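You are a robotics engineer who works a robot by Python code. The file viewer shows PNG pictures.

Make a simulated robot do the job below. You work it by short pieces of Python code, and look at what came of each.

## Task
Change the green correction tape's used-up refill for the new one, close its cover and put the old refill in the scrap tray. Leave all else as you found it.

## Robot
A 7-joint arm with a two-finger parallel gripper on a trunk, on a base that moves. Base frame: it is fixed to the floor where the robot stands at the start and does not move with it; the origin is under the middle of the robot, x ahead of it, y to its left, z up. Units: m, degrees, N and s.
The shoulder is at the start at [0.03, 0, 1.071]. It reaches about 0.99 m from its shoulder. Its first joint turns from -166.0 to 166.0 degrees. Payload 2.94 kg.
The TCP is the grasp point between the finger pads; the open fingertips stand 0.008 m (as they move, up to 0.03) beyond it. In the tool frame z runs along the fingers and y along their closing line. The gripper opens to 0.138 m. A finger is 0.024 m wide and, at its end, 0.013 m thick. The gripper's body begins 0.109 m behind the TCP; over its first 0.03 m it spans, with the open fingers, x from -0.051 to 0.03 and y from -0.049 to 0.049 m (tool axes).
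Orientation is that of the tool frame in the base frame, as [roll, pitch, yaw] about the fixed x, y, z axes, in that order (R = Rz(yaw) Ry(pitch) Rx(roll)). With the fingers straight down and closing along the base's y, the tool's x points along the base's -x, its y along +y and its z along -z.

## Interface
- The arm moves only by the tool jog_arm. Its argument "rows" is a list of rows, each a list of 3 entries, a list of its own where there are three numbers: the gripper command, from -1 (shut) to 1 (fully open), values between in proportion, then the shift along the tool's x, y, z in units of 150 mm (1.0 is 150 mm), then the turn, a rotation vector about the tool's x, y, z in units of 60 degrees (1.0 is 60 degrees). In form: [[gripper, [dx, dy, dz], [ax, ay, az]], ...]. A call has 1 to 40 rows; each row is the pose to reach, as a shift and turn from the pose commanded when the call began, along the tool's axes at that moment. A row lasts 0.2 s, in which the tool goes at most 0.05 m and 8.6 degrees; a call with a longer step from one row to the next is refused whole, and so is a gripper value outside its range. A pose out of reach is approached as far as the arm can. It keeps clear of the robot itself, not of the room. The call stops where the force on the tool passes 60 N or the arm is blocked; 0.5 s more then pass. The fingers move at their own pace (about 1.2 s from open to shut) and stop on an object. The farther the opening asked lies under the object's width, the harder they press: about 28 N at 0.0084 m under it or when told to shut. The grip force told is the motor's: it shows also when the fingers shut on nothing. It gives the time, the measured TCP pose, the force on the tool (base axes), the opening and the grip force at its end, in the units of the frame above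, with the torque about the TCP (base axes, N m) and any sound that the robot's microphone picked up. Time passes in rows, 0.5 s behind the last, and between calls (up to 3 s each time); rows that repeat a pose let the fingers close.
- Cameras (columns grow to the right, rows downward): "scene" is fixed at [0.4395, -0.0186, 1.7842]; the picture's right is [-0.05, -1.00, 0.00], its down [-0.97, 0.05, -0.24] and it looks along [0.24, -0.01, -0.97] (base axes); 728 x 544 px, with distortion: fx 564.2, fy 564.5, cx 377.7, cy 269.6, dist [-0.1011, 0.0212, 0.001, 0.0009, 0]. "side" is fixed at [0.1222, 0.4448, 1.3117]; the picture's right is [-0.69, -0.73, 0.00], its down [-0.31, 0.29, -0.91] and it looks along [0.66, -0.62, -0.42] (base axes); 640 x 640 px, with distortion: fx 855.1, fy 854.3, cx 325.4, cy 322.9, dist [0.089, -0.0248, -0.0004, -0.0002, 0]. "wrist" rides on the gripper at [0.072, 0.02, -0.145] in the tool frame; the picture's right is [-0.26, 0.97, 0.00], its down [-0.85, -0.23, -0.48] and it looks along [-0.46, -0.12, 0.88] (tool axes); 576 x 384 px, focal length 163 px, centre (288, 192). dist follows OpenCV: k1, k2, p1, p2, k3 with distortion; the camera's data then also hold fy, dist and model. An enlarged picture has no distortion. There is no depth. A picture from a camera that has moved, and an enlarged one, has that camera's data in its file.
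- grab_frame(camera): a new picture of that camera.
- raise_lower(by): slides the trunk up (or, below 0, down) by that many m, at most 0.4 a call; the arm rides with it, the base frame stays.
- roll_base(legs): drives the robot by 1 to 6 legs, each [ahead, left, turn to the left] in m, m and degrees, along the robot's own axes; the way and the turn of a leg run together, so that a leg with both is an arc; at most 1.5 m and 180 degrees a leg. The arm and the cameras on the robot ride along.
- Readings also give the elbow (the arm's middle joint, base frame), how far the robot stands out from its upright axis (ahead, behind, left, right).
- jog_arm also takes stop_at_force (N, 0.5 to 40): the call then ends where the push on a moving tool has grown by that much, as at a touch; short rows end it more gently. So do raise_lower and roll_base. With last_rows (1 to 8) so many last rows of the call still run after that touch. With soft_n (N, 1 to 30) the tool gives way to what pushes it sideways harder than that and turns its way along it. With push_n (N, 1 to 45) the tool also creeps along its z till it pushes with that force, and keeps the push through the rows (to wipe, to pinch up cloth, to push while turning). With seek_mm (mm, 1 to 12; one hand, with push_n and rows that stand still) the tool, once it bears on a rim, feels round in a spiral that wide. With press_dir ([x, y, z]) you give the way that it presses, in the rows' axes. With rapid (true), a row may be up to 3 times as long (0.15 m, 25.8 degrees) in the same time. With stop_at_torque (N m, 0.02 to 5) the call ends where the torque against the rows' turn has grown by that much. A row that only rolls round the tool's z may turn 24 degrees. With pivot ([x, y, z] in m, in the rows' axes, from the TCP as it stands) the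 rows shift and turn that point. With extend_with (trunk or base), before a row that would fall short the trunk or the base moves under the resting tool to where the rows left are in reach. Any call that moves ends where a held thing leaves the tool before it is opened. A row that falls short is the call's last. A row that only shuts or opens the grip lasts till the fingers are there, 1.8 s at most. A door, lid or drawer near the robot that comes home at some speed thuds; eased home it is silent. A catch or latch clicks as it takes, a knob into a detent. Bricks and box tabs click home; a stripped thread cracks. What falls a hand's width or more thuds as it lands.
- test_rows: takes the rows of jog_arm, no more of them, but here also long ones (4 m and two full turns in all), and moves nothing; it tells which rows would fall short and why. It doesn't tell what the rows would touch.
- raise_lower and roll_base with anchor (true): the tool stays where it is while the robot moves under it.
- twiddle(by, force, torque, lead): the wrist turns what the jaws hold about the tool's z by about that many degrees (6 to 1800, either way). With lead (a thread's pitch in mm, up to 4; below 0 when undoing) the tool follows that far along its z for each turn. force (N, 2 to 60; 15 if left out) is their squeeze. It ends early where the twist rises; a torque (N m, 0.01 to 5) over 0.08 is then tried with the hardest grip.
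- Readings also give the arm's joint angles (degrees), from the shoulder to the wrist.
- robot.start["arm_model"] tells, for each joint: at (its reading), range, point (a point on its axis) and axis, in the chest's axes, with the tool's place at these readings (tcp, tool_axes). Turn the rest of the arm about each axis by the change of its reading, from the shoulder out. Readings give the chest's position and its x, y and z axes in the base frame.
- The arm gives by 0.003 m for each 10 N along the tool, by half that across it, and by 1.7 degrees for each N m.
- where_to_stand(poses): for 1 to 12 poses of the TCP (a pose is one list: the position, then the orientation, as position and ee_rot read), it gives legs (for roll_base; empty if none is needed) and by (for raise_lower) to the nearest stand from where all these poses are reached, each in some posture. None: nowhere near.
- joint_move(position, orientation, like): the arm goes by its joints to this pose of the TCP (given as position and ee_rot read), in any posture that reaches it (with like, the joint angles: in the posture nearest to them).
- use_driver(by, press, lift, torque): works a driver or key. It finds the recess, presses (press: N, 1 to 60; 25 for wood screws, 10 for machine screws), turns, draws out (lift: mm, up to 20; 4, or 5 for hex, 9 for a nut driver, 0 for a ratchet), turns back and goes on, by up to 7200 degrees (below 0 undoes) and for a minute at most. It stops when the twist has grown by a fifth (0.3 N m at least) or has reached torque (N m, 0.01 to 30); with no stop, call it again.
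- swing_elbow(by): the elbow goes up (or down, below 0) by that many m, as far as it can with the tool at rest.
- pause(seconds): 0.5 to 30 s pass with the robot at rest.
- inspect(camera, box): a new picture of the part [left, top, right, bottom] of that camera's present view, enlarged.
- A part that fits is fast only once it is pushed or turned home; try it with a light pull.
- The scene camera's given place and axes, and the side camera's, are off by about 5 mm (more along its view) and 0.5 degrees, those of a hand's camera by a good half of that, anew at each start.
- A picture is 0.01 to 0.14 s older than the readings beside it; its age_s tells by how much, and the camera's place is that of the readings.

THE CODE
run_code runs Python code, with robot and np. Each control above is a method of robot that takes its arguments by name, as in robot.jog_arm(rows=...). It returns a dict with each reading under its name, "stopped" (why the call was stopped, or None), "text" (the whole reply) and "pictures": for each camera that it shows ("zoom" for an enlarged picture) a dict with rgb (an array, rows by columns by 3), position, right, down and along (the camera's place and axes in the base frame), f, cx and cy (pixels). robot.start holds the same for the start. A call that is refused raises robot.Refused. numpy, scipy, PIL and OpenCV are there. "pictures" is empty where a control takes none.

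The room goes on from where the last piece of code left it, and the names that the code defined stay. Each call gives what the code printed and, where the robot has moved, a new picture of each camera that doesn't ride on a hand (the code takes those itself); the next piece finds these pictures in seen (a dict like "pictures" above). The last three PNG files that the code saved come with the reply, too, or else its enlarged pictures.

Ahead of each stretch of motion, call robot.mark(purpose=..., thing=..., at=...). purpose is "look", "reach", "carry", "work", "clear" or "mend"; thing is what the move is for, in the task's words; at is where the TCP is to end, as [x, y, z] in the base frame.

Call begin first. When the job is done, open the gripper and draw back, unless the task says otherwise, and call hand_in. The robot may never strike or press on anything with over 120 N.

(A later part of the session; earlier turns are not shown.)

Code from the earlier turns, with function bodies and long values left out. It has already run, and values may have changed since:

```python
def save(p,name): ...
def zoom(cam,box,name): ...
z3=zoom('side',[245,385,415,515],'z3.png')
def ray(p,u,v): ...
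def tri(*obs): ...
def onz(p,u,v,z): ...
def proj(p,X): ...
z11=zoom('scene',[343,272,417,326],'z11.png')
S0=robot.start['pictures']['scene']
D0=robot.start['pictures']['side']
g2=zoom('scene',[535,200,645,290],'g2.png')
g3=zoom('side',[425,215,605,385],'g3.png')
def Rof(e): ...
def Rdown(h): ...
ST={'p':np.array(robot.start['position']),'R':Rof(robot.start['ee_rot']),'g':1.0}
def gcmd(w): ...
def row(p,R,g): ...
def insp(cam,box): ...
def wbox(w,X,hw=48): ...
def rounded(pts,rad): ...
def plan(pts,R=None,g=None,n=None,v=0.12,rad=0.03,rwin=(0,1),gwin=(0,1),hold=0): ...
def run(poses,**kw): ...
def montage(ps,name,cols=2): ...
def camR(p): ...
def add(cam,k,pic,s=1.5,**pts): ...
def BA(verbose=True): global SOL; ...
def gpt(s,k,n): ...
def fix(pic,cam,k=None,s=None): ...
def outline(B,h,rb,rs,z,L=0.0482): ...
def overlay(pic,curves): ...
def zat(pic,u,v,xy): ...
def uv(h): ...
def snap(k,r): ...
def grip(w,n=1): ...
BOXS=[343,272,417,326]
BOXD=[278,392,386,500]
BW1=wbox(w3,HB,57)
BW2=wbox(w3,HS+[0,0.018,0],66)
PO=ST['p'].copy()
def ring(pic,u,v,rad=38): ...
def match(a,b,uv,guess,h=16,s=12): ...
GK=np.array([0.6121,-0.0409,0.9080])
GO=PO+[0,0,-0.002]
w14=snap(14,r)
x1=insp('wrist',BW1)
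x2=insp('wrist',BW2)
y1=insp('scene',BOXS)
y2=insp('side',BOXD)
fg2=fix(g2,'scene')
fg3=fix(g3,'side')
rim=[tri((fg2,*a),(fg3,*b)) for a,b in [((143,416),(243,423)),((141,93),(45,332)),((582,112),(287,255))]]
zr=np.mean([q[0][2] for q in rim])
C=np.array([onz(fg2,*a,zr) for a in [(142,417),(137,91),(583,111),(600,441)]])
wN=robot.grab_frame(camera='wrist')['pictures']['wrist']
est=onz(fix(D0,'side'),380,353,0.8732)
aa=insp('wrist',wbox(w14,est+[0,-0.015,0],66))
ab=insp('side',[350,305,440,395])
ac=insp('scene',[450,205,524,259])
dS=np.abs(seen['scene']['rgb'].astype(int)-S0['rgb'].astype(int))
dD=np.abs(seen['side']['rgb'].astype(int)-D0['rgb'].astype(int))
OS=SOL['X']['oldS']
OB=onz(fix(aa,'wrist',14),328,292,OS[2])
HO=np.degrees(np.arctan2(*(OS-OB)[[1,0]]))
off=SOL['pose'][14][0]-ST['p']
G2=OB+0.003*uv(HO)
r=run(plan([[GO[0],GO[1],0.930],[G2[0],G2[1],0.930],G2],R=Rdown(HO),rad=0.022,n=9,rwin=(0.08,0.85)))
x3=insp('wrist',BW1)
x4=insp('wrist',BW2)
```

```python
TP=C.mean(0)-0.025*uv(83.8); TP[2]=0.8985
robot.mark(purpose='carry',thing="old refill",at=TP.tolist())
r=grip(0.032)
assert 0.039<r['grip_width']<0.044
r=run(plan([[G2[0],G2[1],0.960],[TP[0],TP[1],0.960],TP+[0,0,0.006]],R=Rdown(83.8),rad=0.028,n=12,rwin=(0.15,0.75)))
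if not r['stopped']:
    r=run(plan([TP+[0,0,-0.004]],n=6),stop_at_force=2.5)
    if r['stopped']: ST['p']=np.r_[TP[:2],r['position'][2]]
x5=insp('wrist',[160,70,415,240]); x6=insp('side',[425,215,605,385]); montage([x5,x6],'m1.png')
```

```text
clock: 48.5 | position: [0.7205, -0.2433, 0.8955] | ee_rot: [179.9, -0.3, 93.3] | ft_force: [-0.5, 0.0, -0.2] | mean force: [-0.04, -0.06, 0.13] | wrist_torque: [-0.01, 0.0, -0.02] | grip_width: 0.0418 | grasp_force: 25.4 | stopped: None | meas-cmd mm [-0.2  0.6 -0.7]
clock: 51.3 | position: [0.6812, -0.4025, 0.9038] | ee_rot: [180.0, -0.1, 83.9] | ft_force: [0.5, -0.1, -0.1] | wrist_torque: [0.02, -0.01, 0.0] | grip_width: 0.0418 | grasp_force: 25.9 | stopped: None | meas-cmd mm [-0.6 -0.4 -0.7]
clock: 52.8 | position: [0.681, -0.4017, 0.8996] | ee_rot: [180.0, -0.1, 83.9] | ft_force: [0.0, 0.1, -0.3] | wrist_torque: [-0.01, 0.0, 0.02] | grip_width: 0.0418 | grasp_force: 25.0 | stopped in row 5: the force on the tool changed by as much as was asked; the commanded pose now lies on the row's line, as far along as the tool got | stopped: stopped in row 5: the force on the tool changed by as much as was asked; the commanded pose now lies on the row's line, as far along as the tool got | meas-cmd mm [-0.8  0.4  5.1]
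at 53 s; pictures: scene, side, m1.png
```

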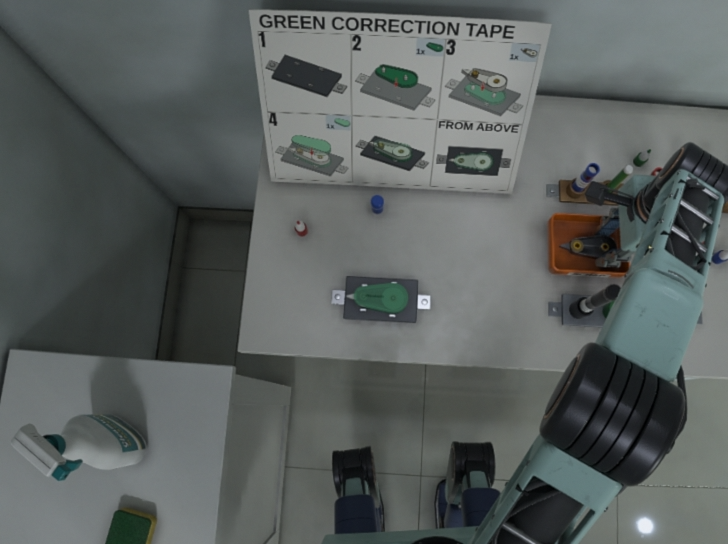

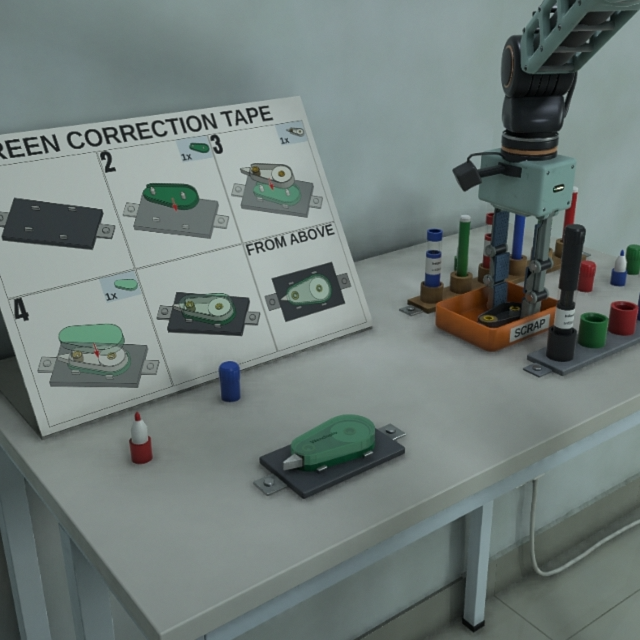

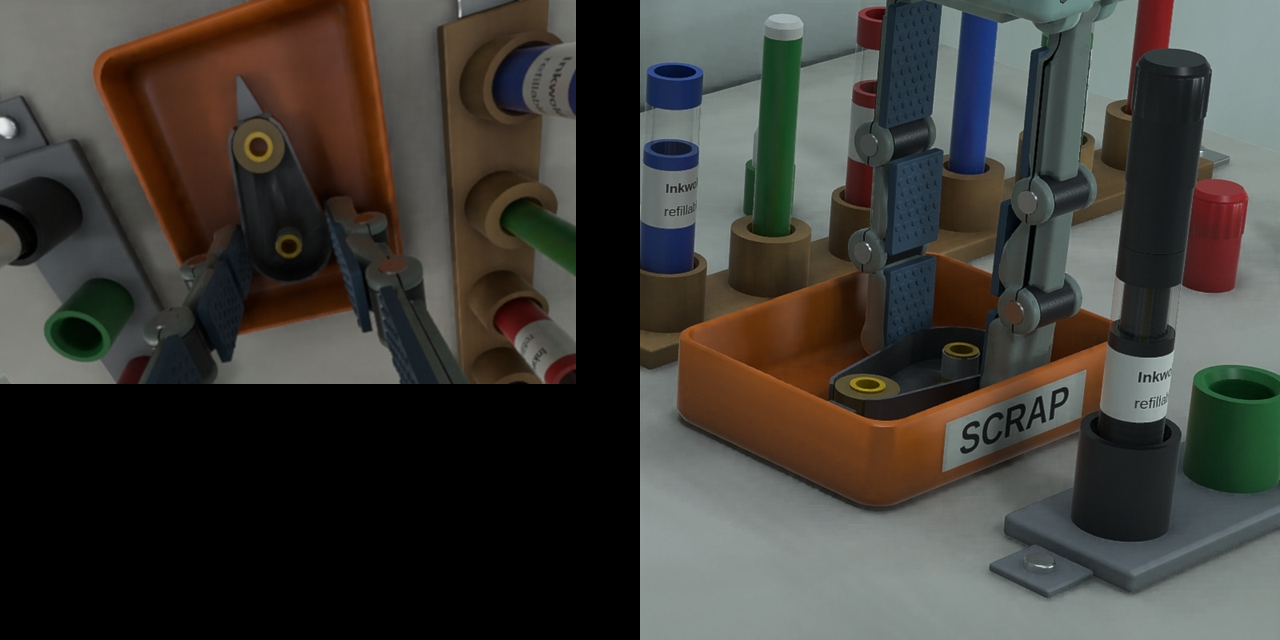

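```python
END=np.array([TP[0],TP[1],1.09])
robot.mark(purpose='clear',thing="old refill",at=END.tolist())
poses_test=plan([END],n=10); print(robot.test_rows(rows=[row(*q) for q in poses_test])['text'])
r=grip(0.051)
r=run(plan([END],n=10,g=1.0,gwin=(0.6,1.0)))
ff1=insp('scene',[535,200,645,290]); ff2=insp('side',[425,215,605,385]); montage([ff1,ff2],'m1.png')
ff3=insp('scene',BOXS); ff4=insp('side',[245,385,415,515]); montage([ff3,ff4],'m2.png')
print('cover vs start px',match(z11,ff3,(240,238),(240,238))-(240,238),match(z11,ff3,(388,246),(388,246))-(388,246),match(z3,ff4,(258,286),(258,286))-(258,286),match(z3,ff4,(336,258),(336,258))-(336,258))
dS=np.abs(robot.grab_frame(camera='scene')['pictures']['scene']['rgb'].astype(int)-S0['rgb'].astype(int)); dD=np.abs(robot.grab_frame(camera='side')['pictures']['side']['rgb'].astype(int)-D0['rgb'].astype(int))
montage([np.clip(dS*3,0,255),np.clip(dD*3,0,255)],'m3.png')
```

```text
every row is in reach
clock: 53.4 | position: [0.6809, -0.4017, 0.8995] | ee_rot: [180.0, -0.1, 83.9] | ft_force: [0.3, 0.9, -0.2] | mean force: [0.06, 0.37, -0.11] | wrist_torque: [-0.04, -0.03, 0.04] | grip_width: 0.0508 | grasp_force: 0.1 | stopped: None | meas-cmd mm [-0.9  0.4 -0.1]
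clock: 55.8 | position: [0.6802, -0.4036, 1.0885] | ee_rot: [-180.0, -0.2, 83.8] | ft_force: [0.0, 0.3, 0.0] | wrist_torque: [-0.02, -0.02, 0.04] | grip_width: 0.1372 | grasp_force: 0.0 | stopped: None | meas-cmd mm [-1.6 -1.5 -1.5]
cover vs start px [ 0.0879 -0.2562] [0.0405 0.0772] [-0.0486  0.0412] [0.0695 0.0203]
at 56 s; pictures: scene, side, m1.png, m2.png, m3.png
```

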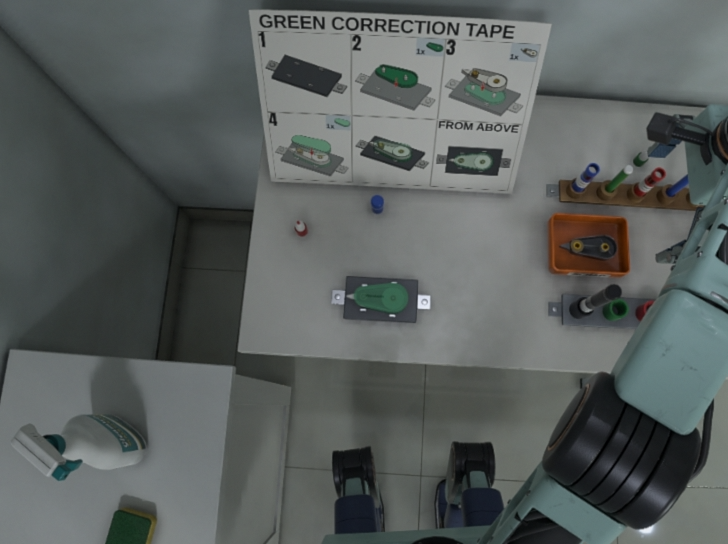

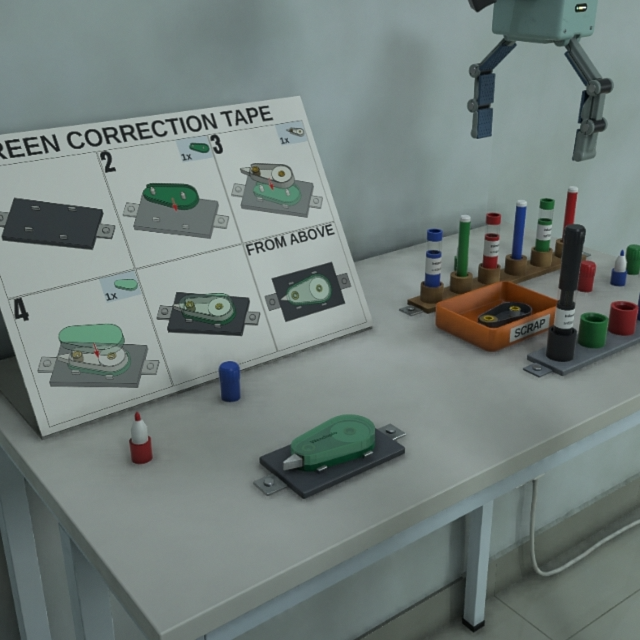

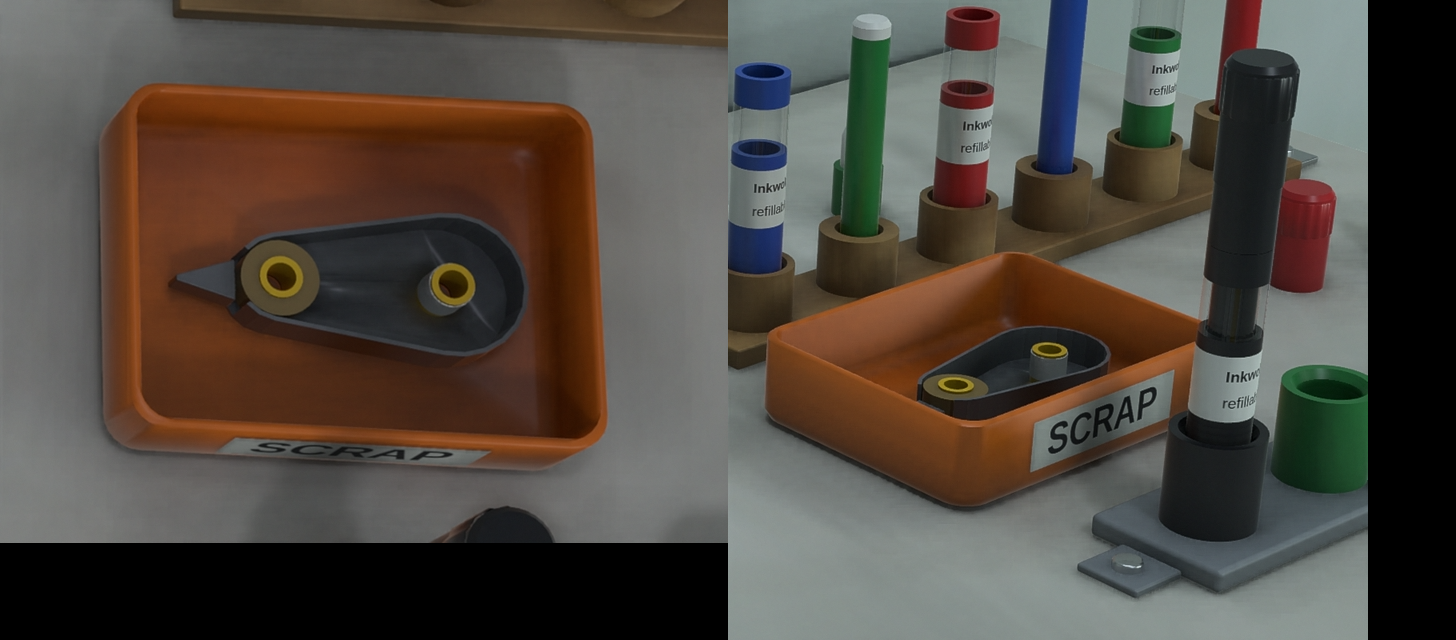

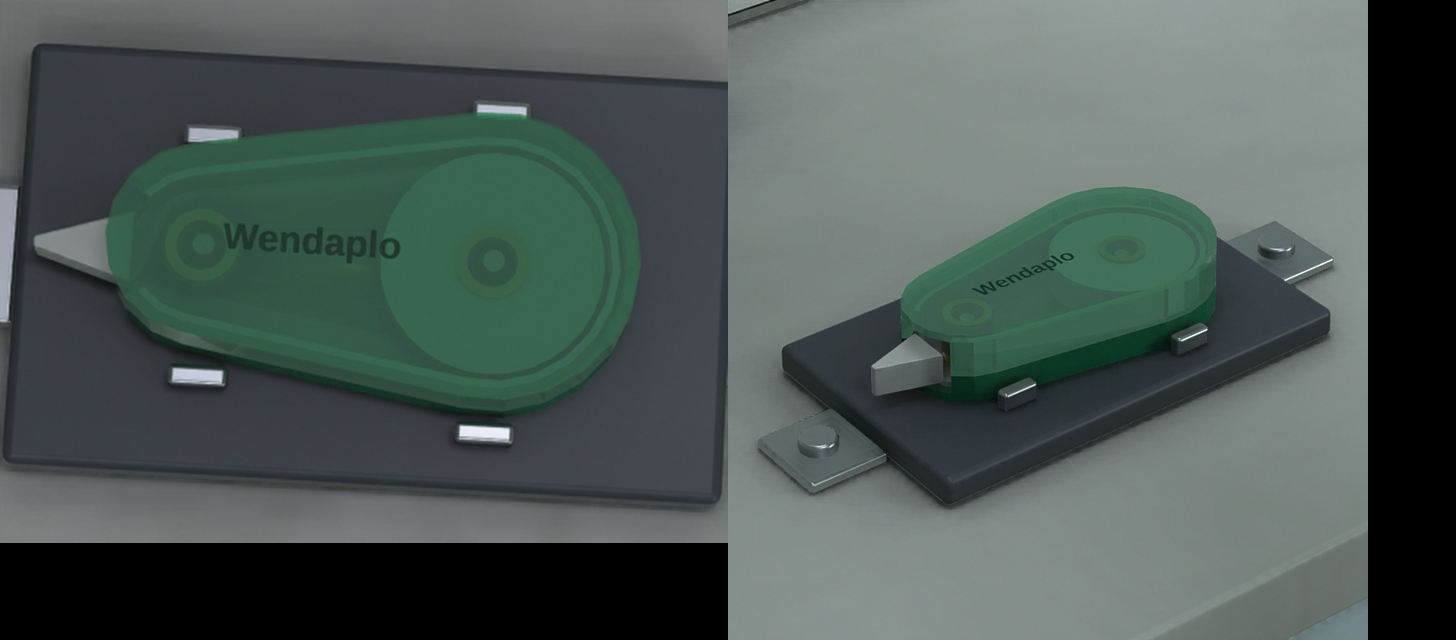

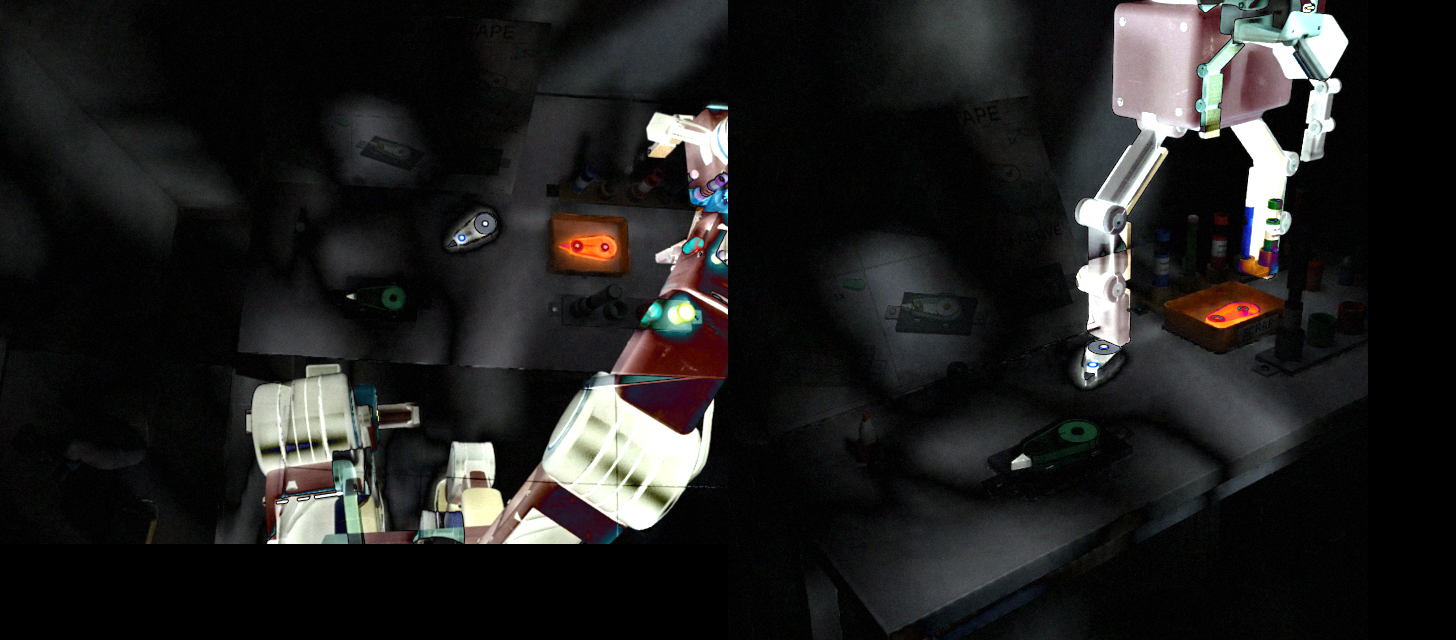

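Request:
hand_in()

```text
Handed in.
```

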